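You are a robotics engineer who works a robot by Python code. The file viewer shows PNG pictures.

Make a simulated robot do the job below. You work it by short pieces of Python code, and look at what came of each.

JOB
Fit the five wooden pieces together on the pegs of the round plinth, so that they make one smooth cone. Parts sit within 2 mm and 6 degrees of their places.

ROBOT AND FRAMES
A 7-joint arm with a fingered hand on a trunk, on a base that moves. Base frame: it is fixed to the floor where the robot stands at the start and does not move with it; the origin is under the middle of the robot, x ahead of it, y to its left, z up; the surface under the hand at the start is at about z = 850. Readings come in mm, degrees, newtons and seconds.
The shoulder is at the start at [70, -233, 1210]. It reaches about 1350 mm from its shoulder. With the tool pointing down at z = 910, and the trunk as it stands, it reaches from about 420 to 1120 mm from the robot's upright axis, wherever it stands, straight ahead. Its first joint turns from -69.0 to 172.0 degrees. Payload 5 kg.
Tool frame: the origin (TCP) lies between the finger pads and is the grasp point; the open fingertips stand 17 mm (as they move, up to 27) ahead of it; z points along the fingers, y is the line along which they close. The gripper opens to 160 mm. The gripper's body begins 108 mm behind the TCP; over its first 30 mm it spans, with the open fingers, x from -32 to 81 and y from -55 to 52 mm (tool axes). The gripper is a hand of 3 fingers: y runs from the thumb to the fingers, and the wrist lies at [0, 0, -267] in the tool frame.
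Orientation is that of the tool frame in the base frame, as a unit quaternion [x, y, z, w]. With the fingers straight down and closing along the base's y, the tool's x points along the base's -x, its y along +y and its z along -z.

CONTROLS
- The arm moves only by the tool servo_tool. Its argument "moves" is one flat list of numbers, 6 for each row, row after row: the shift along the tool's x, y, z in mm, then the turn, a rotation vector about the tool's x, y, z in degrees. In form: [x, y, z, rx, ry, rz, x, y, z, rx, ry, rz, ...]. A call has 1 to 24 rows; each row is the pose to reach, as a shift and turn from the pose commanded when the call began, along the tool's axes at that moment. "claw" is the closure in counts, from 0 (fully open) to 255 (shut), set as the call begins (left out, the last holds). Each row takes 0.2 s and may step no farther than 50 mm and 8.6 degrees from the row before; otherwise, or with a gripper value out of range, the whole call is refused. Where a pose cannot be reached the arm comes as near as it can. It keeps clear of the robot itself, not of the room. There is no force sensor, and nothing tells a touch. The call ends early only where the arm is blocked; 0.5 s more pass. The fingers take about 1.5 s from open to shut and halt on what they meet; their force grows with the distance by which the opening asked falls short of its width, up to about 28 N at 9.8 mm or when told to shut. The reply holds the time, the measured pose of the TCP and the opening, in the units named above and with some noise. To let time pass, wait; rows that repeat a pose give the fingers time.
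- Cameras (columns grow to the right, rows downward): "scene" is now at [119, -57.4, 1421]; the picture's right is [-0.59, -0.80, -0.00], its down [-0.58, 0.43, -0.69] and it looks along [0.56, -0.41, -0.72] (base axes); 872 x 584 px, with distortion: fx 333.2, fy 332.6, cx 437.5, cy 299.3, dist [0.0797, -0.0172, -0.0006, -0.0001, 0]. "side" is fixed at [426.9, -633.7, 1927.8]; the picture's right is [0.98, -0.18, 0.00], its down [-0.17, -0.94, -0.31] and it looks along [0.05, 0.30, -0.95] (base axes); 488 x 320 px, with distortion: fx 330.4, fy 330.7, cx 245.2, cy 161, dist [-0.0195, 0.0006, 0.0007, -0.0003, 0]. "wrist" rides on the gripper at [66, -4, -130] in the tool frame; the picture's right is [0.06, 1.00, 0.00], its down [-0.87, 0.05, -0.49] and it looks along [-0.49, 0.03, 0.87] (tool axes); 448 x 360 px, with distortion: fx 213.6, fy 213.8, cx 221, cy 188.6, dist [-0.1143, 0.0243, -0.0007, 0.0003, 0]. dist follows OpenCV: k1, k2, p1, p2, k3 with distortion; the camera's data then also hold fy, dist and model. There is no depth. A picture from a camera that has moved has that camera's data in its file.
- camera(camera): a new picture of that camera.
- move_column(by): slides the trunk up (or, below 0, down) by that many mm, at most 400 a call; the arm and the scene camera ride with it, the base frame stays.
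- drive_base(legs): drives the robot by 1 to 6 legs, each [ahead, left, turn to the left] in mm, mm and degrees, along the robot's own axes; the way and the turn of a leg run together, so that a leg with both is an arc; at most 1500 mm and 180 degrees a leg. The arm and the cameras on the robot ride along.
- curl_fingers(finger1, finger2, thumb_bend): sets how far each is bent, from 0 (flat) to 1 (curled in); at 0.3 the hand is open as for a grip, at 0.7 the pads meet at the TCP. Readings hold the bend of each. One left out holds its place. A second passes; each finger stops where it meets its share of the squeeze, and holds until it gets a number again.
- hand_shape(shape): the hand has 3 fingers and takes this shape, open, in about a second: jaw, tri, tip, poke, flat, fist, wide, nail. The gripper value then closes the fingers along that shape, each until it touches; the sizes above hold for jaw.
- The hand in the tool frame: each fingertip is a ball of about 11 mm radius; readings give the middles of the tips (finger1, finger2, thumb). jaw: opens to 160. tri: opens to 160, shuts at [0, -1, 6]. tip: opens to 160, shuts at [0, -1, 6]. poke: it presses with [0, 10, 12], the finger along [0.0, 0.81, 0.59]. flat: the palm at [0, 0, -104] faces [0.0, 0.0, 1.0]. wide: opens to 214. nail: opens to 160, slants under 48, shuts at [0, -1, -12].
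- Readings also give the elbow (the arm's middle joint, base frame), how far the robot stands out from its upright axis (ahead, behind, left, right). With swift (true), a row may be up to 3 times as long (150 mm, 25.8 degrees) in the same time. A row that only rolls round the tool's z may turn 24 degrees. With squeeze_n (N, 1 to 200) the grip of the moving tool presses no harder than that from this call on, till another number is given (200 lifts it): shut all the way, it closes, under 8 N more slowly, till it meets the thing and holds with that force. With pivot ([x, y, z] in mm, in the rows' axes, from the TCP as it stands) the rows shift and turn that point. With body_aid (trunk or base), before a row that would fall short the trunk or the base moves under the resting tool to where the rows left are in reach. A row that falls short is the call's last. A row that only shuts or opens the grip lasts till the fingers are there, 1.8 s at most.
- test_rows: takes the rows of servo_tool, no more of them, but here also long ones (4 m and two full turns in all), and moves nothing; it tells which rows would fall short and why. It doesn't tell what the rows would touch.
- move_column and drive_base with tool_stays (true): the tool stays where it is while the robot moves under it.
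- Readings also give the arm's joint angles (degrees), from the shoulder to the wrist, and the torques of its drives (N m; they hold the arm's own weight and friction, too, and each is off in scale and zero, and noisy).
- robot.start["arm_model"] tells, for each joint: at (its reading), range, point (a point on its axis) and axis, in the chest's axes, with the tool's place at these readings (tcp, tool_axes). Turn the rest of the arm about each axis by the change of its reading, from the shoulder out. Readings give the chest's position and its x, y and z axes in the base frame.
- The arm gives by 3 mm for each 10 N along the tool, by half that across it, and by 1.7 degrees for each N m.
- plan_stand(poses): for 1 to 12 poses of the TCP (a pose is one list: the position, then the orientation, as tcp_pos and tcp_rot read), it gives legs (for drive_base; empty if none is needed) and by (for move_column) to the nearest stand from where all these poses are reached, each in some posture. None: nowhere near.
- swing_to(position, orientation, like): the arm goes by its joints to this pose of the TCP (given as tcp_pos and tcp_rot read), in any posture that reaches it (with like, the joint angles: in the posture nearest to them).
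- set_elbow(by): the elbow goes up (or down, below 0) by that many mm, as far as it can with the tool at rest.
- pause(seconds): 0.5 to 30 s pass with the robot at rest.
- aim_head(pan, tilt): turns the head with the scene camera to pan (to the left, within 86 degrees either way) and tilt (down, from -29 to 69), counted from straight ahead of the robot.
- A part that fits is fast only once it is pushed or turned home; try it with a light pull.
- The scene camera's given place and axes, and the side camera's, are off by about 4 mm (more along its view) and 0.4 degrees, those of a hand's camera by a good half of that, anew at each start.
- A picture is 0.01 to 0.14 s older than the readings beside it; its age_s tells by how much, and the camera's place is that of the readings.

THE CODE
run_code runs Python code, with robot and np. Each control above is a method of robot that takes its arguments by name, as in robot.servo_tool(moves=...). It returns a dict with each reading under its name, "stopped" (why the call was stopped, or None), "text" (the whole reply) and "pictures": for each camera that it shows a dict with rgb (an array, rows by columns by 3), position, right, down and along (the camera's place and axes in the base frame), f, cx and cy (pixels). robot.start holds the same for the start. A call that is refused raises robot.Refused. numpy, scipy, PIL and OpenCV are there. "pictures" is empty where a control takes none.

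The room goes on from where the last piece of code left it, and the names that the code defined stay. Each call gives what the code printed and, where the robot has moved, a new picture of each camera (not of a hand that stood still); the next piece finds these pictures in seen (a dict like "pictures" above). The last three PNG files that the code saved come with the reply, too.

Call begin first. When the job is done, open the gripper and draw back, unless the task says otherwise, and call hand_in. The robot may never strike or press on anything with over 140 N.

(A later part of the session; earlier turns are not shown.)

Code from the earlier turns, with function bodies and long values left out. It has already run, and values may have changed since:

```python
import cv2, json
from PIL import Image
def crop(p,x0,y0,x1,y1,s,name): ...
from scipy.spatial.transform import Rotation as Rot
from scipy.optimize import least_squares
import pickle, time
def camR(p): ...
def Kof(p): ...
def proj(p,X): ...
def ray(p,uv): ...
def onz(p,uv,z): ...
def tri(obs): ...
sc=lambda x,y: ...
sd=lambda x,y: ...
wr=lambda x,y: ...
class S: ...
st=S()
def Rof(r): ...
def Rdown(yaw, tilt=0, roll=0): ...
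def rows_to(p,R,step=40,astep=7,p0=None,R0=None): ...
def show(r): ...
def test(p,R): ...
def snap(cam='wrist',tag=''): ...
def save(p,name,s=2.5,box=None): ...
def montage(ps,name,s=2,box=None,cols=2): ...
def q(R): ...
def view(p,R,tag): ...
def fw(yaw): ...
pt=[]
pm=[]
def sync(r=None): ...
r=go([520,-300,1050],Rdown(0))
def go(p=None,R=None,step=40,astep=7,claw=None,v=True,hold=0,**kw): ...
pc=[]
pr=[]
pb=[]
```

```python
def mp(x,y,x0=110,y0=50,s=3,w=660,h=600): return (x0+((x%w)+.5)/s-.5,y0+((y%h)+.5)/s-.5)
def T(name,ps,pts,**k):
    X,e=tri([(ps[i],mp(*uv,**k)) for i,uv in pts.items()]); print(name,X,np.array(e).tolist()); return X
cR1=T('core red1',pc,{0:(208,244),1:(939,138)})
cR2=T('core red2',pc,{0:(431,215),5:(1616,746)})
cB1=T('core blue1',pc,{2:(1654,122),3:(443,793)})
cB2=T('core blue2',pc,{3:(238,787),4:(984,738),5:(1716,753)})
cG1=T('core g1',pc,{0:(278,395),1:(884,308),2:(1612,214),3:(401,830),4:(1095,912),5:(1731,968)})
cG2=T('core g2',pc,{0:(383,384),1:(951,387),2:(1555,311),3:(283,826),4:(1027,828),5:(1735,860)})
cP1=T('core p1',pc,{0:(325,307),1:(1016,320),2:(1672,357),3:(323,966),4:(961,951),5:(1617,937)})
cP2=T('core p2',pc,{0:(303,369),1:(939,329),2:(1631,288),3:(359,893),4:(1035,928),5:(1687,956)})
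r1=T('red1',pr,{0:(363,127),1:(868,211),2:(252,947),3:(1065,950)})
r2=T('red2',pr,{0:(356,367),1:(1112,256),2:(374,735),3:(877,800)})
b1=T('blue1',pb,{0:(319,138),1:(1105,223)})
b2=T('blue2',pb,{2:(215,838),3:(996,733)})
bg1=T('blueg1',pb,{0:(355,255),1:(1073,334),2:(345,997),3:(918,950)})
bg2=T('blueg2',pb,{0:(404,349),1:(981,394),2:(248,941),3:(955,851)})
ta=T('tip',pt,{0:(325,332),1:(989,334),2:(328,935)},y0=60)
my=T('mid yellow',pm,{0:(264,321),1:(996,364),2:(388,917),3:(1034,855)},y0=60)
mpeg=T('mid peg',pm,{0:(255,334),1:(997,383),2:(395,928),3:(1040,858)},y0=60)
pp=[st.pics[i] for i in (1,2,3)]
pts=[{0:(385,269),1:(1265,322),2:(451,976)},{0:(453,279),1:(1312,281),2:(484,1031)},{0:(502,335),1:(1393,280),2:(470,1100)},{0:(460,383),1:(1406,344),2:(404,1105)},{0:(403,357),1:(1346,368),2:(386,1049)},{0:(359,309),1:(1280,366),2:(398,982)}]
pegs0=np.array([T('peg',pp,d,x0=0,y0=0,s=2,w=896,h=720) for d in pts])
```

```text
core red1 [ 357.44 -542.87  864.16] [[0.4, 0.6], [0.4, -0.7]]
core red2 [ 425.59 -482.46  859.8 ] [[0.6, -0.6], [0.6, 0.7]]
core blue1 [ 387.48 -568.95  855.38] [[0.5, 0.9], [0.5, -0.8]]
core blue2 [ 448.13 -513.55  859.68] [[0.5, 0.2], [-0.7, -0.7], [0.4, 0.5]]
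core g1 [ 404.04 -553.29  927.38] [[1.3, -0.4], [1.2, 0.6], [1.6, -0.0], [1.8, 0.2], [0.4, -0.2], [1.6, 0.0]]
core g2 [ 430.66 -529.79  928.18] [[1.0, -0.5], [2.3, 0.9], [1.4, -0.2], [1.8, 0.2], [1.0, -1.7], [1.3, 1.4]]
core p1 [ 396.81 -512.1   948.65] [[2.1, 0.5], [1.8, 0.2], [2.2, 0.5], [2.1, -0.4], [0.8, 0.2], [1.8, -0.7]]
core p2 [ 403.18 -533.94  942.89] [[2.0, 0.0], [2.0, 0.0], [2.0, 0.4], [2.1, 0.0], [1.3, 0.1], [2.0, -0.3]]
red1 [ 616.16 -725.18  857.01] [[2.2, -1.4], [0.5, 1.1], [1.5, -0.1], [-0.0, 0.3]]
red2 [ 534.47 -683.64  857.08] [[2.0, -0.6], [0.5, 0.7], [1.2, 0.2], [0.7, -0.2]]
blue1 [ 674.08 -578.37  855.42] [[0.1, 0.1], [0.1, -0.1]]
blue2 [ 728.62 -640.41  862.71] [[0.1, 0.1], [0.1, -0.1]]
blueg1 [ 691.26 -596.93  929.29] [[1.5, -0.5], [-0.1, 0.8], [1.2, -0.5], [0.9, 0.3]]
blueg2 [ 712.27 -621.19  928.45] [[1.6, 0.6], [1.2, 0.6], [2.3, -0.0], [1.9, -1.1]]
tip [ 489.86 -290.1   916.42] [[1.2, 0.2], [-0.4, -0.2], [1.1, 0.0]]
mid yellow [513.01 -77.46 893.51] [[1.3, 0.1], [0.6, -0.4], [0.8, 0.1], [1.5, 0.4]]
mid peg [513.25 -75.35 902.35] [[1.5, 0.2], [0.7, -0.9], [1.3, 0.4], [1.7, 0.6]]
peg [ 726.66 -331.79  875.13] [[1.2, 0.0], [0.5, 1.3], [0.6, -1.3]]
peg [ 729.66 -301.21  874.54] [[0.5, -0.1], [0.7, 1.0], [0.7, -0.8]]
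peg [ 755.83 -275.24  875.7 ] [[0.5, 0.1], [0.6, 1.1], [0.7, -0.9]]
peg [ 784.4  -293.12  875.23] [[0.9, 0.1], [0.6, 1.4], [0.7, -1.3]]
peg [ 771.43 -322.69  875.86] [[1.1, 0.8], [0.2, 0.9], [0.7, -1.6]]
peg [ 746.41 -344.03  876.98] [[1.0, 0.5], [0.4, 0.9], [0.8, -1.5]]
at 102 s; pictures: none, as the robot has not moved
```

```python
src=r'''
from scipy.ndimage import map_coordinates, gaussian_filter
def rz(a): return Rot.from_euler('z',a,degrees=True).as_matrix()
def rv(v): return Rot.from_rotvec(v,degrees=True).as_matrix()
def planes(G,name):
    def nz(n,d): n=np.array(n,float); s=np.linalg.norm(n); return (n/s,d/s)
    base=nz([0,0,-1],0)
    blue=nz([1,0,G['tb']],G['xb'])
    c,s=np.cos(np.radians(G['phr'])),np.sin(np.radians(G['phr']))
    red=nz([-c,-s,-G['tr']],G['dr'])
    green=nz([-G['gx'],-G['gy'],1],G['zg'])
    yel=nz([0,0,1],G['zy']); top=nz([0,0,1],G['H']-G['cut'])
    neg=lambda p:(-p[0],-p[1])
    return {'core':[base,blue,red,green],'red':[base,neg(red)],'blue':[base,neg(blue),green],'mid':[neg(green),yel],'tip':[neg(yel),top],
            'plinth':[nz([0,0,1],0),nz([0,0,-1],G['hp'])],'whole':[base,top]}[name]
def Rk(G,name): return (G['Rp'],0.) if name=='plinth' else (G['R'],G['R']/G['H'])
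def pts_of(G,name,D):
    # D rows: type,i,j,a,b
    pl=planes(G,name); R,k=Rk(G,name); N=np.array([p[0] for p in pl]); dd=np.array([p[1] for p in pl])
    X=np.zeros((len(D),3)); ty=D[:,0]; I=D[:,1].astype(int); J=D[:,2].astype(int); a=D[:,3]; b=D[:,4]
    m=ty==0
    if m.any():
        c,s=np.cos(a[m]),np.sin(a[m]); n=N[I[m]]; h=n[:,0]*c+n[:,1]*s; den=n[:,2]-k*h; den=np.where(abs(den)<1e-9,1e-9,den)
        z=(dd[I[m]]-R*h)/den; X[m]=np.c_[(R-k*z)*c,(R-k*z)*s,z]
    m=ty==1
    if m.any():
        n1=N[I[m]];n2=N[J[m]];u=np.cross(n1,n2); L=np.linalg.norm(u,axis=1)[:,None]
        X[m]=(np.cross(n2,u)*dd[I[m]][:,None]+np.cross(u,n1)*dd[J[m]][:,None])/L**2+u/L*a[m][:,None]
    m=ty==2
    if m.any(): X[m]=np.c_[(R-k*b[m])*np.cos(a[m]),(R-k*b[m])*np.sin(a[m]),b[m]]
    return X
def inside(G,name,X,mg=1e-6):
    R,k=Rk(G,name); ok=np.hypot(X[:,0],X[:,1])<=R-k*X[:,2]+mg
    for n,d in planes(G,name): ok&=X@n<=d+mg
    return ok
def hits(G,name,X,C,mg=0):
    # does the segment X->C pass through the piece (piece frame)
    t=np.arange(0.7,160,1.0); d=C-X; d/=np.linalg.norm(d,axis=1)[:,None]
    Y=X[:,None]+d[:,None]*t[None,:,None]
    return inside(G,name,Y.reshape(-1,3),mg).reshape(len(X),-1).any(1)
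def edges(G,name,C,allv=False,sp=1.0):
    pl=planes(G,name); R,k=Rk(G,name); out=[]
    front=[(C@n-d)/np.linalg.norm(C-np.array([0,0,30]))for n,d in pl]
    def keep(D,vis):
        X=pts_of(G,name,D); ok=inside(G,name,X)
        if not allv: ok&=vis
        D=D[ok]; X=X[ok]
        if len(D)<2: return
        s=np.r_[0,np.cumsum(np.minimum(np.linalg.norm(np.diff(X,axis=0),axis=1),sp))]; idx=np.unique((s/sp).astype(int),return_index=True)[1]
        out.append(D[idx])
    th=np.linspace(-np.pi,np.pi,1440,endpoint=False); o=np.ones_like(th)
    cf=(C[0]*np.cos(th)+C[1]*np.sin(th)+k*C[2]-R)
    for i in range(len(pl)):
        keep(np.c_[0*o,i*o,0*o,th,0*o],(cf>0)|(front[i]>0))
        for j in range(i+1,len(pl)):
            if np.linalg.norm(np.cross(pl[i][0],pl[j][0]))<1e-3: continue
            s=np.arange(-120,120,sp); oo=np.ones_like(s)
            keep(np.c_[oo,i*oo,j*oo,s,0*oo],(oo>0)&((front[i]>0)|(front[j]>0)))
    rc=np.hypot(C[0],C[1]); q=(R-k*C[2])/rc
    if abs(q)<1:
        for sg in (1,-1):
            z=np.arange(-30,G['H'],sp); oo=np.ones_like(z)
            keep(np.c_[2*oo,0*oo,sg*oo,(np.arctan2(C[1],C[0])+sg*np.arccos(q))*oo,z],oo>0)
    return np.vstack(out)
def corr(p,he,dv=None):
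    q=dict(p); R=camR(p); pos=p['position']
    if p.get('cam','wrist')=='wrist': pos=pos+R@he[:3]; R=R@rv(he[3:6])
    if dv is not None: pos=pos+dv[:3]; R=rv(dv[3:])@R
    q['position']=pos; q['right'],q['down'],q['along']=R.T; return q
def feat(p):
    if 'feat' not in p:
        f=(p['rgb'].astype(float)/255)**1.0*255
        L=f.mean(2); p['feat']=np.dstack([0.45*L,f[...,0]-f[...,1],0.7*(f[...,:2].mean(2)-f[...,2])])
    return p['feat']
def measure(p,q,G,name,pose,rad=3,thr=3,occ=(),mask=None,sp=1.5):
    Rm,t=pose; C=Rm.T@(q['position']-t); D=edges(G,name,C,sp=sp)
    X=pts_of(G,name,D)@Rm.T+t
    D2=D.copy(); D2[D[:,0]==0,3]+=1e-4; D2[D[:,0]==1,3]+=1e-2; D2[D[:,0]==2,4]+=1e-2
    u=proj(q,X); tg=proj(q,pts_of(G,name,D2)@Rm.T+t)-u; tg/=np.linalg.norm(tg,axis=1)[:,None]+1e-12; n=np.c_[-tg[:,1],tg[:,0]]
    h,w=p['rgb'].shape[:2]; ok=(u[:,0]>5)&(u[:,0]<w-6)&(u[:,1]>5)&(u[:,1]<h-6)
    for nm,(R2,t2) in occ: ok&=~hits(G,nm,(X-t2)@R2,R2.T@(q['position']-t2),-0.3)
    # drop points near another edge
    key=D[:,0]*100+D[:,1]*10+D[:,2]; dist=np.linalg.norm(u[:,None]-u[None],axis=2); dist[key[:,None]==key[None]]=99; ok&=dist.min(1)>2.5
    if mask is not None:
        ui=np.clip(u.round().astype(int),0,[w-1,h-1]); ok&=mask[ui[:,1],ui[:,0]]
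    D,u,n,tg=D[ok],u[ok],n[ok],tg[ok]
    s=np.arange(-rad-1.5,rad+1.51,0.25); F=feat(p); prof=0
    for a in (-.7,0,.7):
        Pn=u[:,None]+n[:,None]*s[None,:,None]+a*tg[:,None]
        prof=prof+np.stack([map_coordinates(F[...,c],[Pn[...,1],Pn[...,0]],order=3,mode='nearest') for c in range(3)],-1)/3
    g=np.linalg.norm(prof[:,4:]-prof[:,:-4],axis=2); sg=s[2:-2]
    gi=g*np.exp(-.5*(sg/(rad*1.0))**2); gi[:,abs(sg)>rad]=0; k=gi.argmax(1); ar=np.arange(len(k))
    for _ in range(4):
        k=np.clip(k,1,len(sg)-2); k=k+(g[ar,k+1]>g[ar,k])*1-((g[ar,k-1]>g[ar,k])&(g[ar,k+1]<=g[ar,k]))*1
    k=np.clip(k,1,len(sg)-2); a,b,c=g[ar,k-1],g[ar,k],g[ar,k+1]
    off=sg[k]+0.25*np.clip(0.5*(a-c)/(a-2*b+c-1e-9),-1,1); ok=(b>thr)&(abs(off)<rad)
    return dict(D=D[ok],m=(u+n*off[:,None])[ok],n=n[ok],w=np.clip(b[ok]/12,0.3,1),name=name)
def overlay(p,q,G,items,s=4,box=None,ms=(),pts=(),allv=False,sp=1.5):
    h,w=p['rgb'].shape[:2]; box=box or (0,0,w,h)
    im=np.array(Image.fromarray(p['rgb']).crop(box).resize((int((box[2]-box[0])*s),int((box[3]-box[1])*s)),Image.BICUBIC))
    f=lambda u:((u-np.array(box[:2])+.5)*s-.5)
    for name,(Rm,t) in items:
        D=edges(G,name,Rm.T@(q['position']-t),allv,sp=sp)
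        for u in f(proj(q,pts_of(G,name,D)@Rm.T+t)): cv2.circle(im,(int(round(u[0]*8)),int(round(u[1]*8))),6,(0,255,255),-1,cv2.LINE_AA,3)
    for m in ms:
        for u in f(m['m']): cv2.circle(im,(int(round(u[0]*8)),int(round(u[1]*8))),5,(255,0,255),-1,cv2.LINE_AA,3)
    for X in pts:
        for u in f(proj(q,X)): cv2.drawMarker(im,(int(round(u[0])),int(round(u[1]))),(255,255,0),cv2.MARKER_CROSS,9,1)
    return im
'''
exec(src)
# quick hand-eye from the hand-picked points
obs=[]
def add(ps,pts,**k): obs.append([(ps[i],np.array(mp(*uv,**k))) for i,uv in pts.items()])
add(pc,{0:(278,395),1:(884,308),2:(1612,214),3:(401,830),4:(1095,912),5:(1731,968)})
add(pc,{0:(383,384),1:(951,387),2:(1555,311),3:(283,826),4:(1027,828),5:(1735,860)})
add(pc,{0:(325,307),1:(1016,320),2:(1672,357),3:(323,966),4:(961,951),5:(1617,937)})
add(pc,{0:(303,369),1:(939,329),2:(1631,288),3:(359,893),4:(1035,928),5:(1687,956)})
add(pr,{0:(363,127),1:(868,211),2:(252,947),3:(1065,950)});add(pr,{0:(356,367),1:(1112,256),2:(374,735),3:(877,800)})
add(pb,{0:(355,255),1:(1073,334),2:(345,997),3:(918,950)});add(pb,{0:(404,349),1:(981,394),2:(248,941),3:(955,851)})
add(pt,{0:(325,332),1:(989,334),2:(328,935)},y0=60);add(pm,{0:(264,321),1:(996,364),2:(388,917),3:(1034,855)},y0=60)
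add(pc,{0:(208,244),1:(939,138)});add(pc,{0:(431,215),5:(1616,746)});add(pc,{2:(1654,122),3:(443,793)});add(pc,{3:(238,787),4:(984,738),5:(1716,753)})
add(pb,{0:(319,138),1:(1105,223)});add(pb,{2:(215,838),3:(996,733)})
for d in pts: add(pp,d,x0=0,y0=0,s=2,w=896,h=720)
def f(he,ret=False):
    r=[];Xs=[]
    for o in obs:
        oo=[(corr(p,he),uv) for p,uv in o]; X,_=tri(oo); Xs.append(X); r+=[proj(q,X)[0]-uv for q,uv in oo]
    return np.array(Xs) if ret else np.r_[np.ravel(r)/0.5,he[:3]/2.5,he[3:]/.25]
s_=least_squares(f,np.zeros(6)); HE=s_.x; print(HE,np.std(s_.fun)*.5); XS=f(HE,True); print(XS)
```

```text
[ 1.75 -2.13 -1.    0.06 -0.06 -0.16] 0.5000209380944601
[[ 404.18 -554.67  920.05]
 [ 431.69 -530.23  920.85]
 [ 396.53 -512.02  942.12]
 [ 403.22 -534.63  936.14]
 [ 617.55 -726.04  847.2 ]
 [ 532.47 -683.07  847.32]
 [ 691.06 -595.81  922.49]
 [ 712.97 -620.93  921.54]
 [ 489.05 -289.88  910.56]
 [ 512.78  -76.36  886.83]
 [ 356.3  -542.87  854.34]
 [ 427.32 -481.2   849.65]
 [ 385.98 -571.07  845.05]
 [ 449.85 -514.28  849.65]
 [ 673.97 -576.    845.54]
 [ 729.31 -641.56  853.12]
 [ 725.87 -331.54  868.42]
 [ 728.9  -299.92  867.85]
 [ 755.85 -273.02  869.12]
 [ 785.43 -291.38  868.57]
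 [ 772.17 -321.99  869.09]
 [ 746.36 -344.15  870.23]]
at 102 s; pictures: none, as the robot has not moved
```

```python
G=dict(R=49.5,H=185.,xb=24.9,tb=0.,phr=0.,dr=15.4,tr=0.27,gx=-0.28,gy=0.,zg=78.,zy=118.,cut=5.,Rp=68.,hp=12.,zt=849.)
Q={'core':[401.5,-524,-48.8],'red':[575+15.4*np.cos(np.radians(243.2)),-704.5+15.4*np.sin(np.radians(243.2)),243.2],
   'blue':[701.5+24.9*np.cos(np.radians(40.5)),-608.7+24.9*np.sin(np.radians(40.5)),220.5],'tip':[489,-290,0],'mid':[509.5,-86.5,252],'plinth':[753,-311,0]}
def tpose(G,name,v):
    R=rz(v[2]); t=np.array([v[0],v[1],G['zt']])
    if name=='tip': t=t-[0,0,G['zy']]
    if name=='plinth': t=t+[0,0,G['hp']]
    if name=='mid':
        n=np.array([-G['gx'],-G['gy'],1]); n/=np.linalg.norm(n); ax=np.cross(n,[0,0,1]); R=R@Rot.from_rotvec(ax/np.linalg.norm(ax)*np.arccos(n[2])).as_matrix(); t=t-R@[0,0,G['zg']]
    return R,t
views=[p for p in st.pics if p['tag'] in Q]
# finger mask for the open hand
def fmask():
    m=np.ones((360,448),np.uint8)
    cv2.fillPoly(m,[np.array([[15,360],[26,205],[52,160],[95,148],[116,165],[112,230],[140,325],[220,325],[292,335],[315,250],[313,188],[326,150],[355,147],[392,168],[422,205],[448,330],[448,360]])],0)
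    return m.astype(bool)
FM=fmask()
BOX=(110,50,330,250)
def ov_all(vs,name,DV=None,s=2.6,cols=4):
    montage([overlay(p,corr(p,HE,None if DV is None else DV.get(p['id'])),G,[(p['tag'],tpose(G,p['tag'],Q[p['tag']]))],s=s,box=BOX if p['tag']!='plinth' else (110,20,330,220),sp=3) for p in vs],name,1,cols=cols)
ov_all([st.pics[1],st.pics[5],pt[0],pm[0],pm[2],pc[0],pc[3],pc[5],pr[0],pr[2],pb[0],pb[1]],'a.png',s=2.2)
```

```text
at 102 s; pictures: a.png
```

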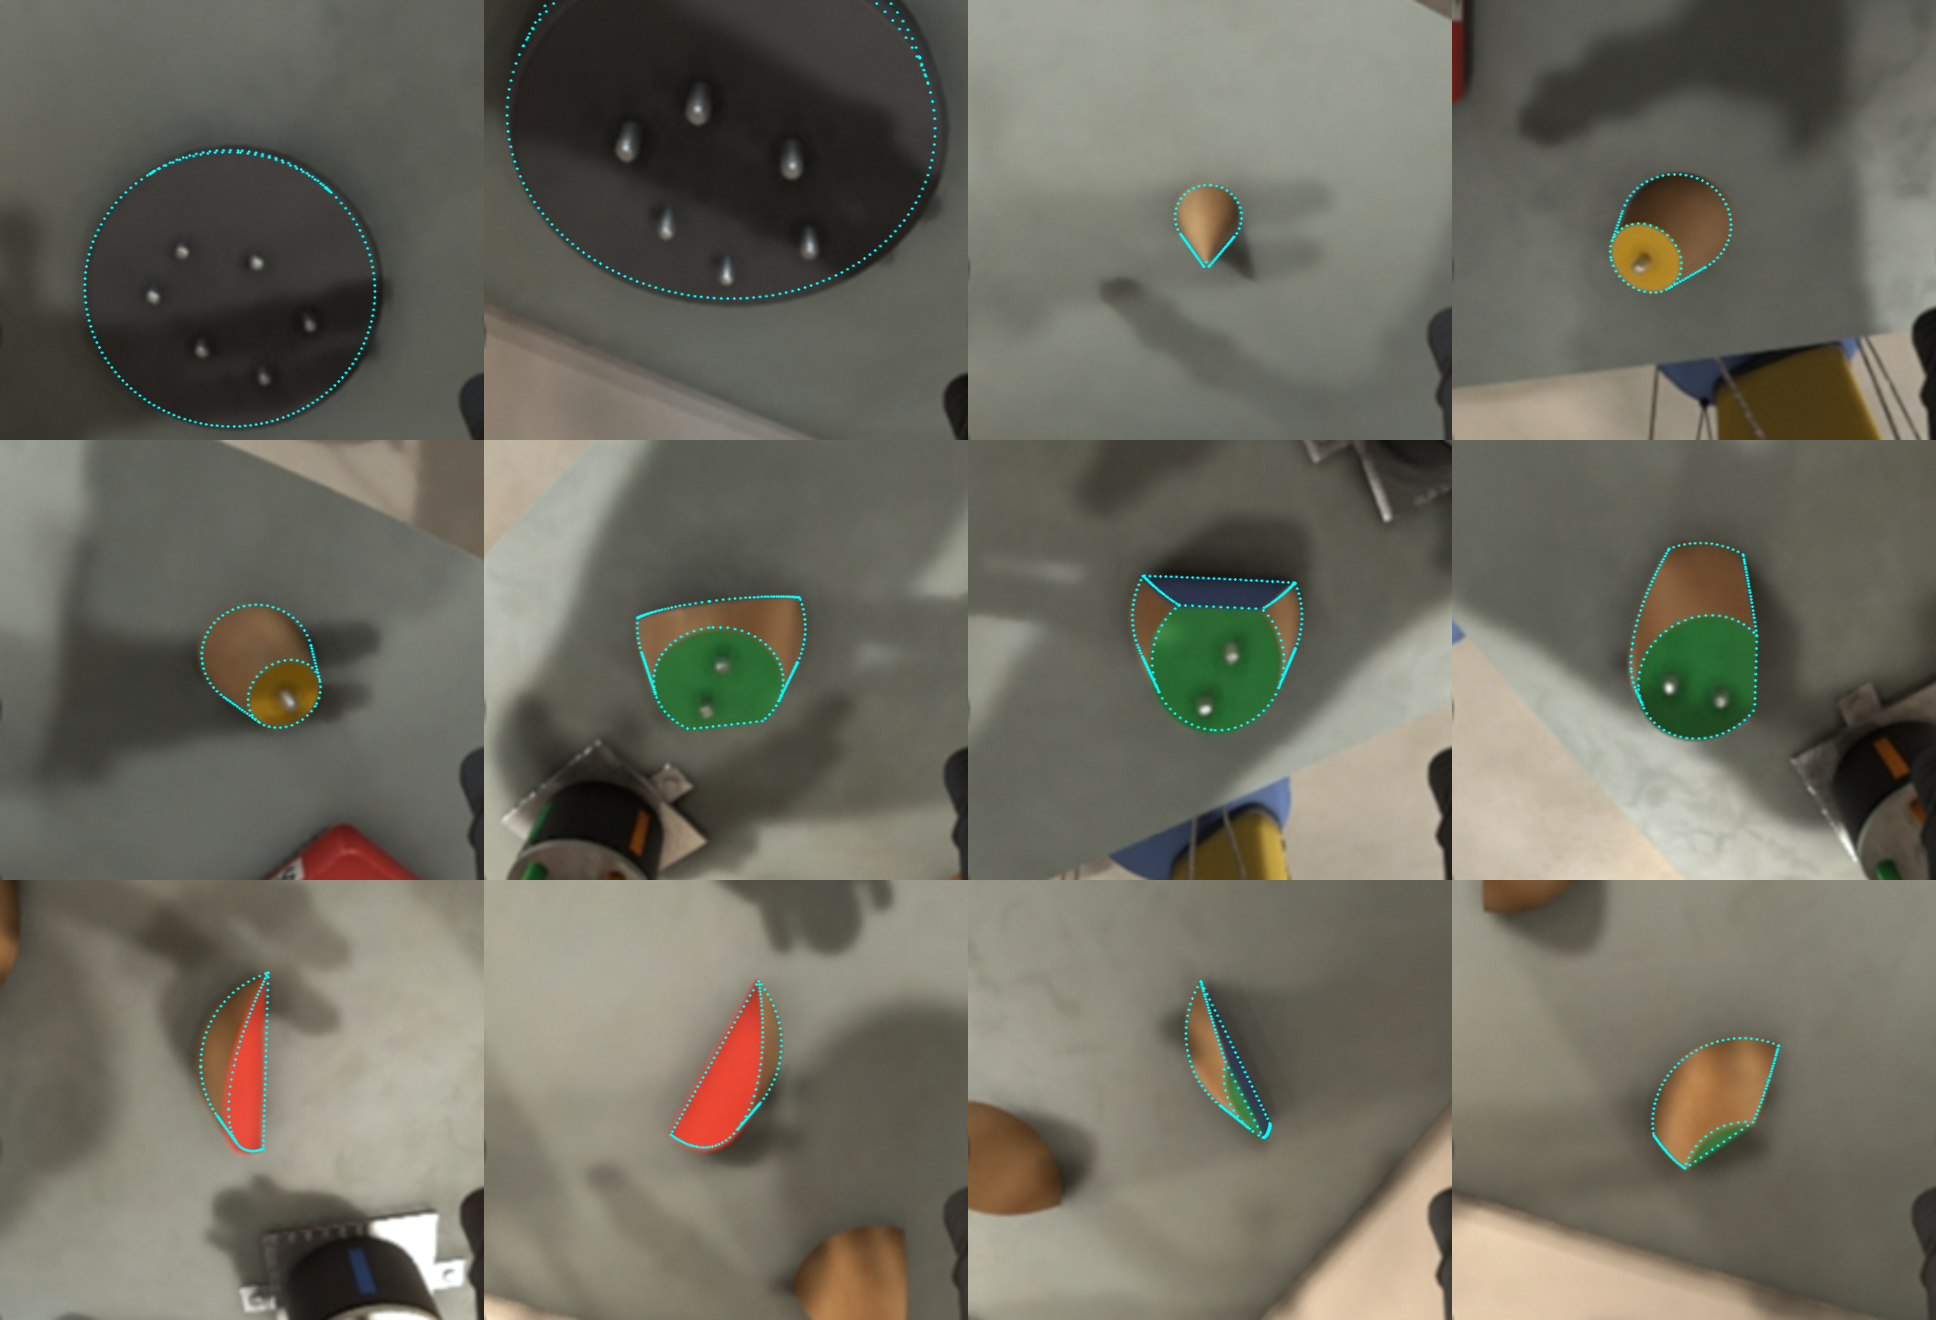

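```python
def resid(m,q,G,pose):
    u=proj(q,pts_of(G,m['name'],m['D'])@pose[0].T+pose[1]); return ((u-m['m'])*m['n']).sum(1)*m['w']
def rob(r,c=0.5): return np.sign(r)*c*np.sqrt(np.log1p((r/c)**2))
DV={p['id']:np.zeros(6) for p in views}
def bundle(vs,gk,rad,iters=3):
    global HE,G,Q,DV
    qk=list(Q)
    for it in range(iters):
        ms=[measure(p,corr(p,HE,DV[p['id']]),G,p['tag'],tpose(G,p['tag'],Q[p['tag']]),rad=rad,mask=FM) for p in vs]
        x0=np.r_[HE,[G[k] for k in gk],np.ravel([Q[k] for k in qk]),np.ravel([DV[p['id']] for p in vs])]
        ng=6+len(gk)+3*len(qk)
        def un(x):
            g=dict(G); g.update(zip(gk,x[6:6+len(gk)])); return x[:6],g,dict(zip(qk,x[6+len(gk):ng].reshape(-1,3))),x[ng:].reshape(-1,6)
        def f(x):
            he,g,qq,dv=un(x); r=[]
            for p,m,d in zip(vs,ms,dv):
                r+=[rob(resid(m,corr(p,he,d),g,tpose(g,p['tag'],qq[p['tag']])))/0.6,d/np.array([.3,.3,.3,.1,.1,.1])]
            return np.concatenate(r+[he/np.array([2.5]*3+[.25]*3),[qq['tip'][2],qq['plinth'][2]]])
        from scipy.sparse import lil_matrix
        nr=len(f(x0)); Sp=lil_matrix((nr,len(x0))); Sp[:,:ng]=1; o=0
        for i,m in enumerate(ms): L=len(m['D'])+6; Sp[o:o+L,ng+6*i:ng+6*i+6]=1; o+=L
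        from scipy.optimize._numdiff import approx_derivative, group_columns
        Sp=Sp.tocsr(); grp=group_columns(Sp)
        jac=lambda x: approx_derivative(f,x,method='2-point',abs_step=1e-5,sparsity=(Sp,grp)).toarray()
        s=least_squares(f,x0,jac=jac,x_scale='jac',max_nfev=8)
        HE,G,Q,dv=un(s.x); 
        for p,d in zip(vs,dv): DV[p['id']]=d
    sd_=np.sqrt(np.diag(np.linalg.pinv(s.jac.T@s.jac)))
    print('rms',np.std(s.fun)*.6,'HE',HE,sd_[:6]); print({k:(round(float(G[k]),3),round(float(e),3)) for k,e in zip(gk,sd_[6:])}); print(Q)
    return ms
t0=time.time()
gk=['R','H','xb','tb','phr','dr','tr','gx','gy','zg','zy','Rp','hp','zt']
ms=bundle(views,gk,4,2); ms=bundle(views,gk,2,2); print(time.time()-t0)
for p in views: print(p['id'],p['tag'],DV[p['id']])
ov_all([st.pics[1],st.pics[5],pt[0],pm[0],pm[2],pc[0],pc[3],pc[5],pr[0],pr[2],pb[0],pb[1]],'a.png',DV,s=2.2)
```

```text
rms 0.2348959371512939 HE [ 1.79 -0.99 -3.81 -0.01 -0.05  0.22] [0.25 0.55 0.96 0.07 0.09 0.13]
{'R': (50.095, 0.367), 'H': (190.897, 1.365), 'xb': (25.174, 0.201), 'tb': (0.002, 0.001), 'phr': (-0.585, 0.184), 'dr': (14.005, 0.117), 'tr': (0.266, 0.002), 'gx': (-0.31, 0.003), 'gy': (0.004, 0.005), 'zg': (82.719, 0.563), 'zy': (124.912, 0.877), 'Rp': (70.343, 0.546), 'hp': (13.932, 0.741), 'zt': (849.551, 1.502)}
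{'core': array([ 401.84, -523.8 ,  -48.56]), 'red': array([ 568.36, -717.06,  243.57]), 'blue': array([ 721.47, -591.88,  220.32]), 'tip': array([ 488.35, -289.83,    0.06]), 'mid': array([509.09, -88.07, 252.59]), 'plinth': array([ 753.66, -307.81,    0.08])}
rms 0.1598507744454009 HE [ 1.53 -1.21 -2.24  0.07  0.    0.17] [0.25 0.55 0.95 0.07 0.08 0.13]
{'R': (49.942, 0.371), 'H': (190.167, 1.381), 'xb': (25.195, 0.198), 'tb': (0.003, 0.001), 'phr': (-0.554, 0.181), 'dr': (13.985, 0.116), 'tr': (0.265, 0.002), 'gx': (-0.311, 0.003), 'gy': (0.004, 0.005), 'zg': (82.524, 0.571), 'zy': (124.52, 0.889), 'Rp': (70.041, 0.543), 'hp': (13.9, 0.785), 'zt': (849.037, 1.546)}
{'core': array([ 401.86, -523.77,  -48.56]), 'red': array([ 568.45, -717.01,  243.61]), 'blue': array([ 721.28, -592.05,  220.35]), 'tip': array([ 488.37, -289.89,   -0.  ]), 'mid': array([509.05, -88.16, 252.68]), 'plinth': array([ 753.41, -308.21,    0.05])}
67.17391657829285
1 plinth [ 0.15  0.19  0.    0.09 -0.05  0.03]
2 plinth [-0.09 -0.46  0.07 -0.2   0.03 -0.06]
3 plinth [-0.3   0.17  0.26  0.11  0.1   0.05]
4 plinth [-0.08 -0.07  0.18  0.03  0.04 -0.02]
5 plinth [ 0.34 -0.09 -0.35 -0.04  0.05 -0.05]
6 plinth [-0.02  0.25 -0.1   0.08  0.04  0.03]
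7 tip [ 0.02 -0.    0.   -0.01 -0.02 -0.  ]
8 tip [ 0.21 -0.09  0.13 -0.04 -0.07 -0.04]
9 tip [-0.23  0.1   0.19  0.05  0.09  0.  ]
10 mid [-0.07  0.2  -0.22  0.05 -0.03 -0.02]
11 mid [ 0.18 -0.17 -0.04 -0.12 -0.07 -0.04]
12 mid [-0.12 -0.12 -0.08 -0.04  0.05 -0.01]
13 mid [ 0.    0.09 -0.18  0.05  0.03  0.  ]
14 core [ 0.14  0.01 -0.    0.01 -0.08  0.  ]
15 core [-0.3  -0.03  0.52 -0.06 -0.03  0.01]
16 core [-0.04  0.25 -0.34  0.07 -0.04  0.05]
17 core [-0.17 -0.17 -0.28 -0.1  -0.02  0.03]
18 core [ 0.3   0.05  0.24 -0.04 -0.1  -0.03]
19 core [ 0.06 -0.1  -0.12 -0.08 -0.04  0.02]
20 red [-0.02 -0.55  0.1  -0.11 -0.06  0.05]
21 red [ 0.33  0.32  0.08  0.17 -0.14  0.  ]
22 red [-0.12  0.11 -0.2   0.1   0.    0.01]
23 red [-0.19  0.12  0.03  0.05  0.08 -0.03]
24 blue [-0.06 -0.1   0.01 -0.   -0.05  0.03]
25 blue [ 0.11  0.01  0.19 -0.04 -0.07 -0.05]
26 blue [-0.18 -0.04 -0.09 -0.    0.04  0.03]
27 blue [ 0.13  0.13 -0.01  0.03 -0.02 -0.02]
at 102 s; pictures: a.png
```

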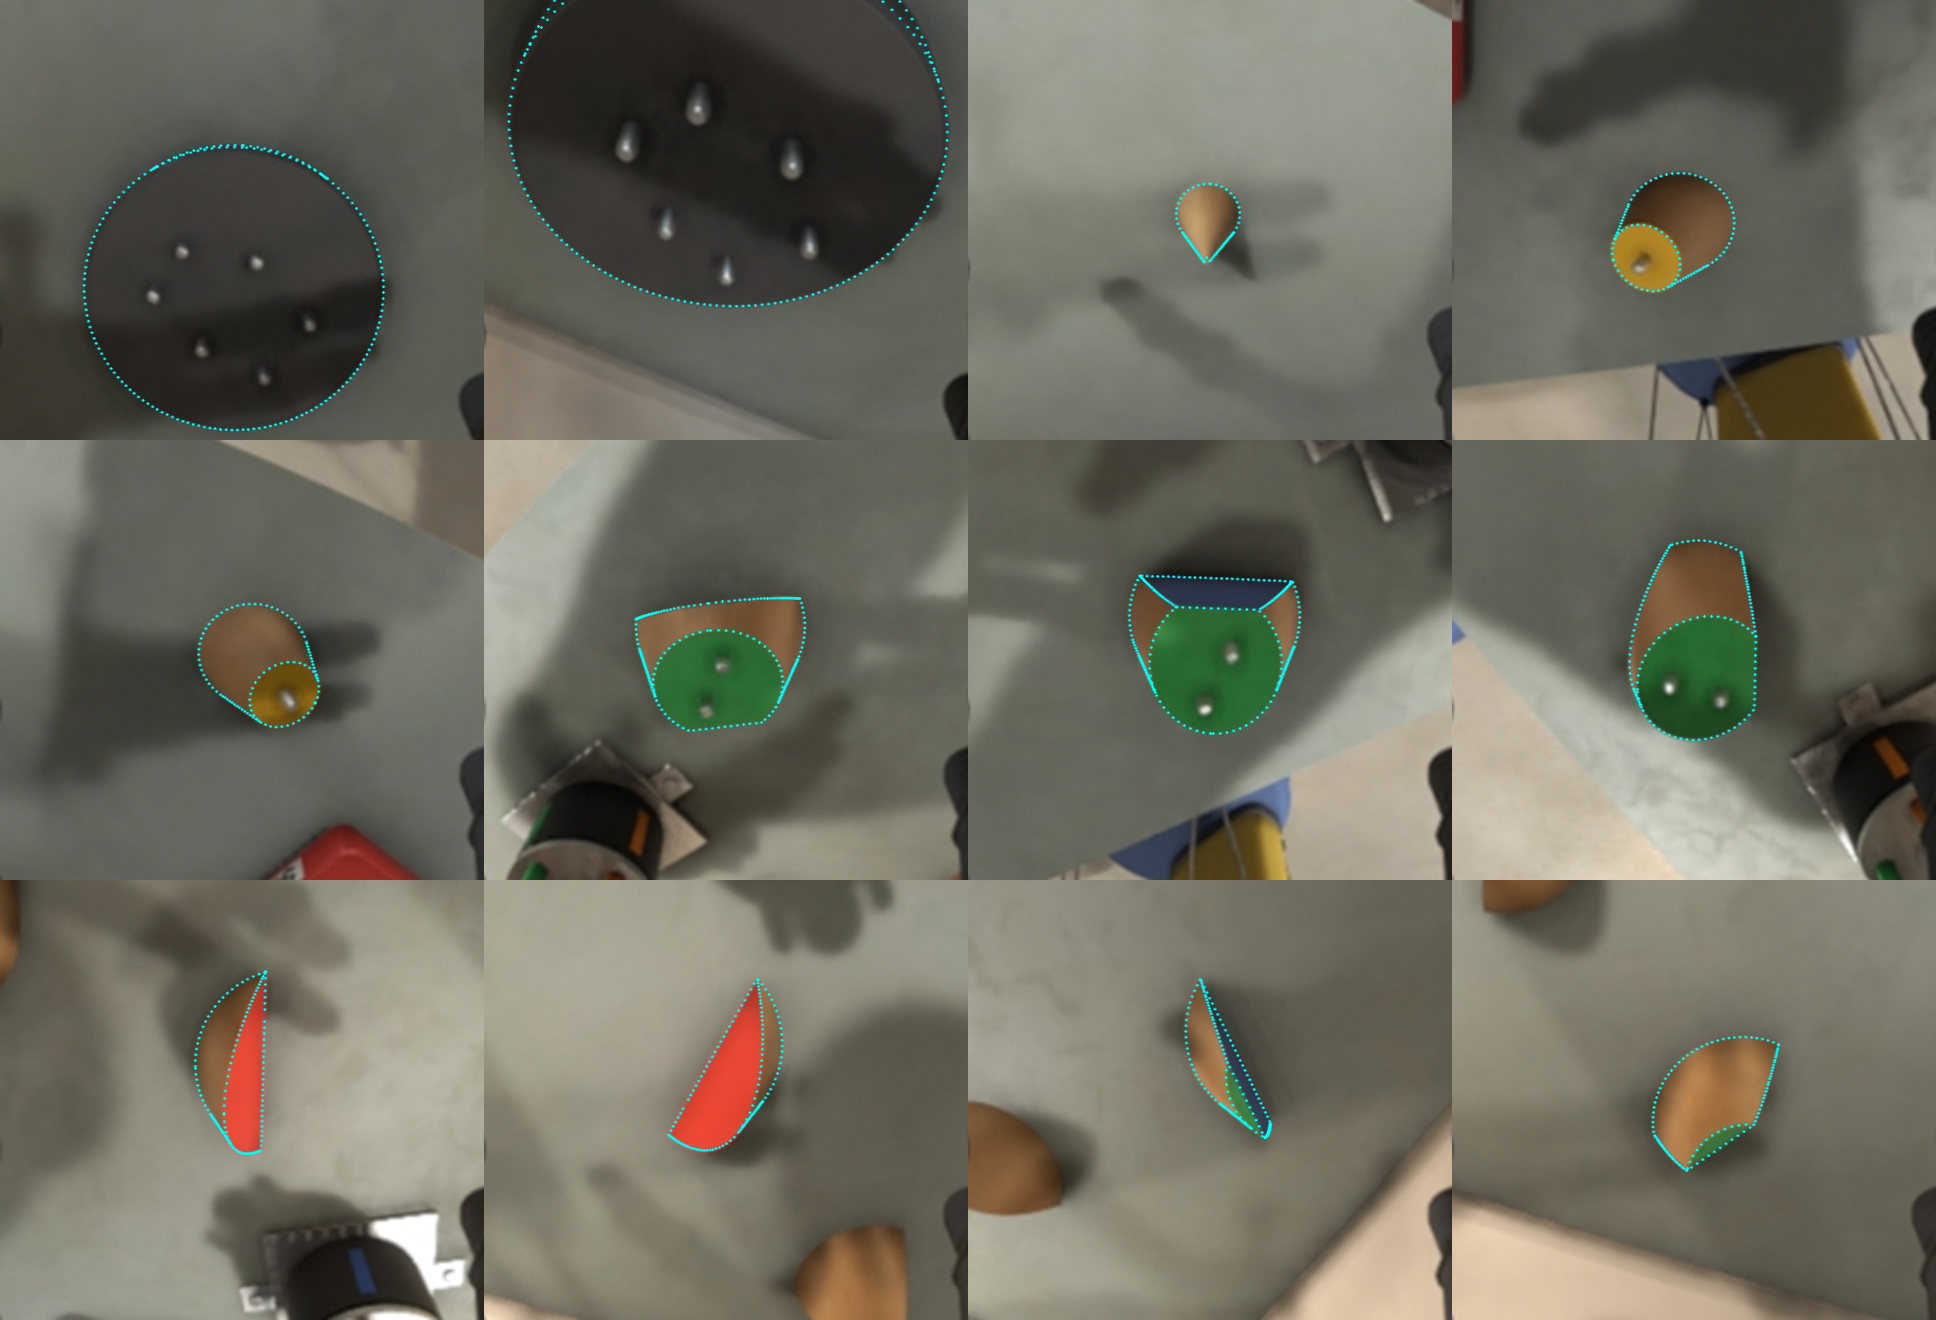

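```python
G.update(R=50.,H=190.,tb=0.,phr=0.,gy=0.,tr=50/190,Rp=70.,cut=4.)
ms=bundle(views,['xb','dr','gx','zg','zy','hp','zt'],2,2)
pv=[st.pics[i] for i in range(1,7)]
pegs0=XS[-6:].copy()
ims=[]
for p in pv:
    q=corr(p,HE,DV[p['id']]); c=proj(q,[753.4,-308.2,868])[0].astype(int)
    box=(c[0]-70,max(c[1]-55,0),c[0]+70,max(c[1]-55,0)+110)
    pp_=dict(p); pp_['rgb']=(255*(p['rgb']/255.)**0.6).astype(np.uint8)
    ims.append(overlay(pp_,q,G,[],s=4.5,box=box,pts=[pegs0+[0,0,2]])); print(box)
montage(ims,'a.png',1,cols=3)
```

```text
rms 0.16400515954971953 HE [ 1.53 -1.62 -1.87  0.04  0.    0.16] [0.25 0.38 0.48 0.05 0.08 0.13]
{'xb': (25.055, 0.039), 'dr': (14.047, 0.066), 'gx': (-0.312, 0.002), 'zg': (82.498, 0.114), 'zy': (124.419, 0.133), 'hp': (14.282, 0.215), 'zt': (848.355, 0.576)}
{'core': array([ 401.76, -523.7 ,  -48.81]), 'red': array([ 568.46, -717.01,  243.08]), 'blue': array([ 721.41, -591.93,  220.34]), 'tip': array([ 488.38, -289.87,   -0.  ]), 'mid': array([509.06, -88.13, 251.89]), 'plinth': array([ 753.31, -308.32,    0.  ])}
(np.int64(145), np.int64(106), np.int64(285), np.int64(216))
(np.int64(151), np.int64(106), np.int64(291), np.int64(216))
(np.int64(145), np.int64(107), np.int64(285), np.int64(217))
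(np.int64(156), np.int64(39), np.int64(296), np.int64(149))
(np.int64(149), np.int64(55), np.int64(289), np.int64(165))
(np.int64(163), np.int64(60), np.int64(303), np.int64(170))
at 102 s; pictures: a.png
```

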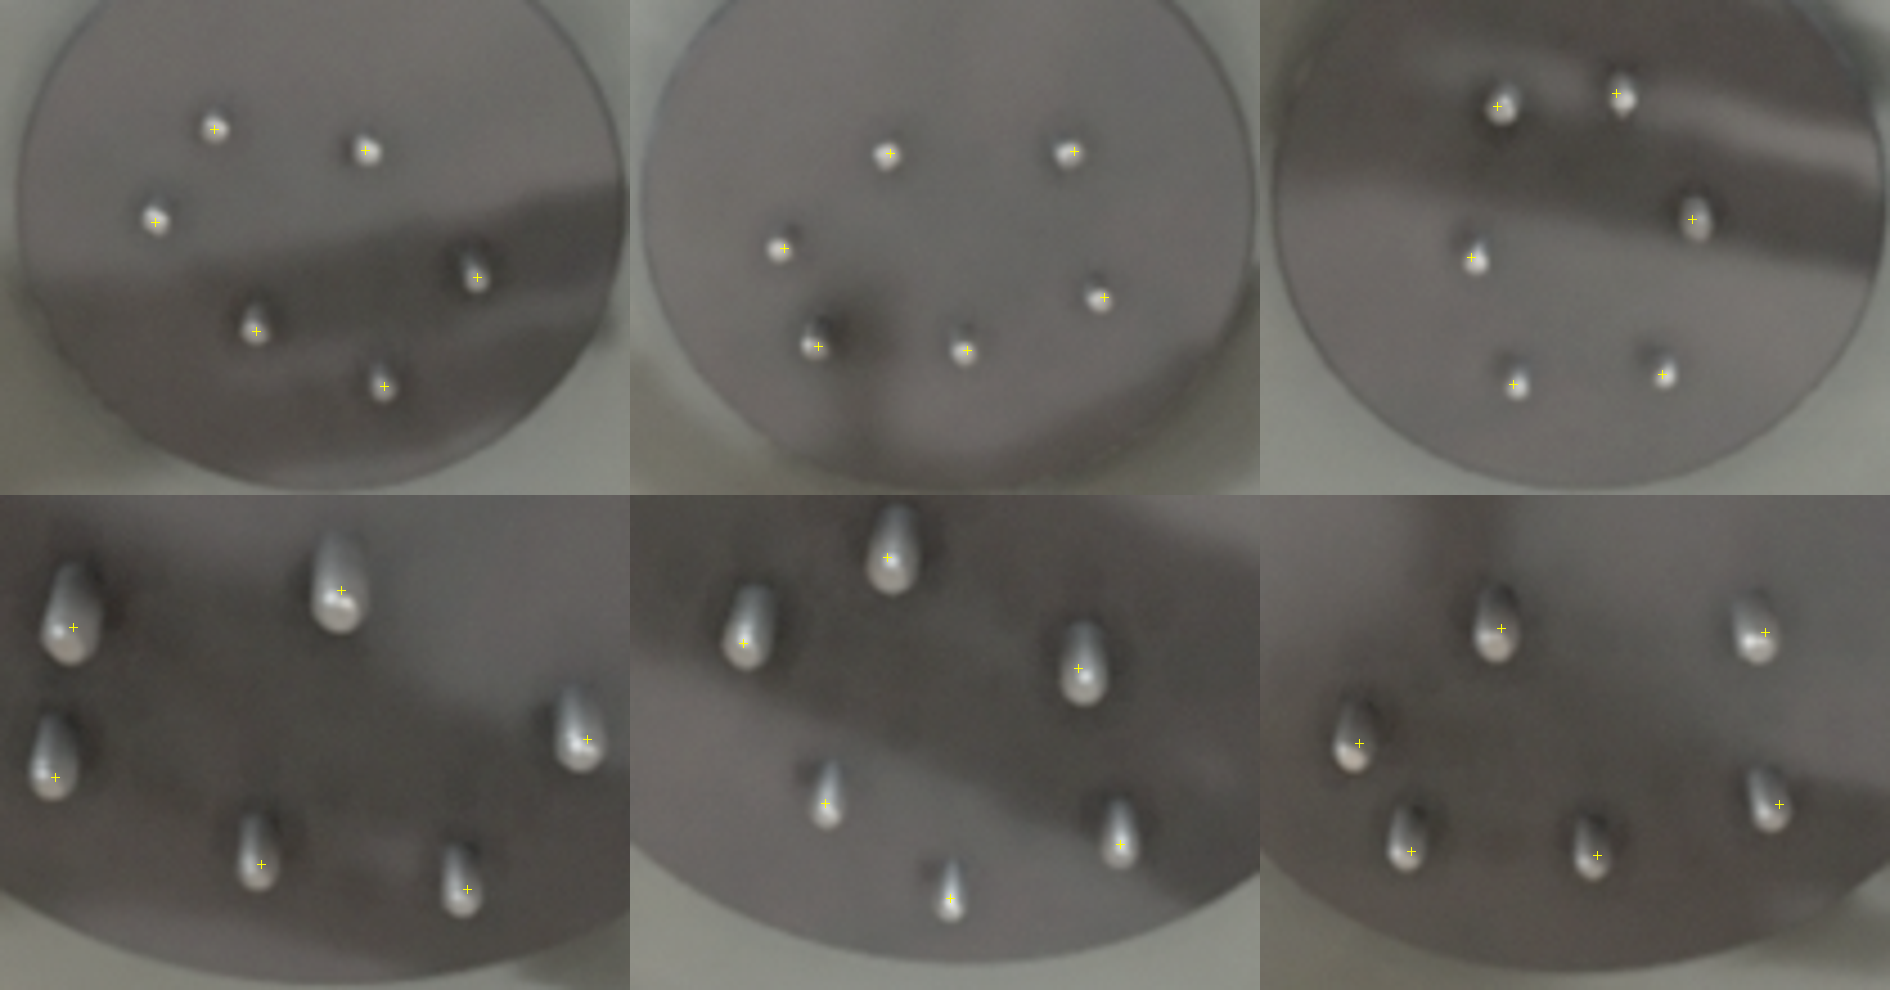

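```python
boxes=[(145,106),(151,106),(145,107),(156,39),(149,55),(163,60)]
pk=[[(215,128),(367,150),(476,278),(384,387),(255,331),(156,220)],[(779,249),(887,155),(1069,153),(1099,299),(964,351),(815,346)],[(1622,98),(1696,224),(1665,375),(1517,385),(1476,260),(1501,107)],
[(70,636),(340,605),(580,747),(462,896),(258,870),(53,777)],[(892,569),(1084,683),(1120,850),(950,906),(827,811),(746,646)],[(1353,751),(1496,639),(1756,641),(1770,812),(1592,861),(1406,852)]]
PG=[]
for j in range(6):
    X,e=tri([(corr(p,HE,DV[p['id']]),mp(*pk[i][j],x0=boxes[i][0],y0=boxes[i][1],s=4.5,w=630,h=495)) for i,p in enumerate(pv)]); PG.append(X); print(X,np.array(e).tolist())
PG=np.array(PG); c=np.array(Q['plinth'][:2]); rel=PG[:,:2]-c
print(np.c_[rel,np.hypot(*rel.T),np.degrees(np.arctan2(rel[:,1],rel[:,0]))])
for i in range(6):
    for j in range(i+1,6):
        d=rel[j]-rel[i]; m=(rel[i]+rel[j])/2; print(i,j,'len %.1f dir %.1f  mid r %.1f ang %.1f'%(np.hypot(*d),np.degrees(np.arctan2(d[1],d[0])),np.hypot(*m),np.degrees(np.arctan2(m[1],m[0]))))
```

```text
[ 724.83 -330.92  873.75] [[0.1, 0.0], [0.1, 0.0], [0.1, -0.3], [0.1, 0.4], [0.1, -0.2], [0.1, 0.1]]
[ 728.01 -299.72  873.66] [[-0.1, 0.3], [-0.0, 0.1], [0.3, -0.1], [0.2, 0.0], [-0.1, -0.2], [0.1, 0.1]]
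[ 754.7  -273.84  873.72] [[-0.2, -0.3], [-0.1, 0.0], [-0.2, -0.2], [0.5, 0.2], [0.1, 0.1], [0.3, 0.1]]
[ 783.66 -291.95  873.53] [[-0.2, -0.3], [-0.1, 0.1], [-0.0, -0.1], [0.2, 0.4], [0.2, -0.2], [0.4, 0.1]]
[ 770.83 -321.8   873.66] [[0.3, -0.1], [-0.2, 0.1], [-0.1, -0.3], [0.1, 0.4], [0.1, -0.2], [0.3, 0.1]]
[ 745.45 -343.83  873.44] [[-0.0, -0.1], [0.0, -0.1], [0.1, -0.1], [-0.1, 0.3], [0.1, -0.2], [0.3, 0.2]]
[[ -28.49  -22.61   36.37 -141.57]
 [ -25.31    8.6    26.73  161.23]
 [   1.39   34.48   34.51   87.69]
 [  30.34   16.37   34.48   28.34]
 [  17.51  -13.48   22.1   -37.59]
 [  -7.87  -35.51   36.37 -102.49]]
0 1 len 31.4 dir 84.2  mid r 27.8 ang -165.4
0 2 len 64.4 dir 62.4  mid r 14.8 ang 156.3
0 3 len 70.6 dir 33.5  mid r 3.3 ang -73.4
0 4 len 46.9 dir 11.2  mid r 18.9 ang -106.9
0 5 len 24.3 dir -32.0  mid r 34.3 ang -122.0
1 2 len 37.2 dir 44.1  mid r 24.6 ang 119.0
1 3 len 56.2 dir 7.9  mid r 12.7 ang 78.6
1 4 len 48.2 dir -27.3  mid r 4.6 ang -147.9
1 5 len 47.4 dir -68.4  mid r 21.4 ang -140.9
2 3 len 34.2 dir -32.0  mid r 30.0 ang 58.0
2 4 len 50.6 dir -71.4  mid r 14.1 ang 48.0
2 5 len 70.6 dir -97.5  mid r 3.3 ang -170.9
3 4 len 32.5 dir -113.3  mid r 24.0 ang 3.4
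3 5 len 64.4 dir -126.4  mid r 14.8 ang -40.4
4 5 len 33.6 dir -139.0  mid r 25.0 ang -78.9
at 102 s; pictures: none, as the robot has not moved
```

```python
CYAW=-122.0; CC=np.array([*Q['plinth'][:2],G['zt']+G['hp']])
print((PG-CC)@rz(CYAW))
go([620,-660,1020],Rdown(153))
tab=[]
for c in [60,120,150,170,190,210,230,255]:
    r=go(claw=c,v=False); tab.append((c,r['grip_width'],r['fingertips'],r['bend'])); print(tab[-1])
    if c in(150,210): snap(tag='fing')
montage(st.pics[-2:],'a.png',2)
```

```text
[[ 34.27 -12.18  11.12]
 [  6.12 -26.02  11.02]
 [-29.97 -17.09  11.08]
 [-29.96  17.06  10.89]
 [  2.15  22.    11.02]
 [ 34.29  12.15  10.8 ]]
t 102.9 pos [619.0, -661.8, 1020.9] err [-1.  -1.8  0.9] rerr [-0.28 -0.17 -0.41] w 160.1 J [-37.8, 131.6, -7.4, 106.2, -32.4, 17.7, -114.0] stopped None
(60, 118.9, [[15.2, 69.0, 7.3], [-15.3, 68.9, 7.1], [-0.3, -70.9, 6.2]], [0.41, 0.41, 0.41])
(120, 85.8, [[14.4, 52.5, 6.1], [-15.1, 51.8, 5.2], [0.6, -55.7, 4.8]], [0.49, 0.49, 0.48])
(150, 59.3, [[15.1, 39.9, 5.6], [-14.9, 39.6, 6.0], [0.1, -40.1, 4.5]], [0.55, 0.55, 0.55])
(170, 53.3, [[14.8, 36.9, 5.8], [-14.7, 37.0, 6.3], [0.3, -37.8, 4.9]], [0.57, 0.57, 0.57])
(190, 39.1, [[15.6, 30.5, 6.9], [-15.0, 31.0, 6.1], [-0.7, -32.0, 3.8]], [0.6, 0.6, 0.6])
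(210, 28.4, [[15.8, 25.3, 6.9], [-14.9, 24.5, 8.1], [-1.0, -26.6, 5.8]], [0.63, 0.63, 0.63])
(230, 16.8, [[15.2, 18.6, 6.1], [-15.3, 17.4, 6.4], [0.1, -19.9, 3.4]], [0.66, 0.66, 0.66])
(255, 0.0, [[15.4, 6.4, 5.6], [-14.7, 5.9, 5.8], [-0.1, -7.7, 4.8]], [0.71, 0.71, 0.7])
at 112 s; pictures: scene, wrist, side, a.png
```

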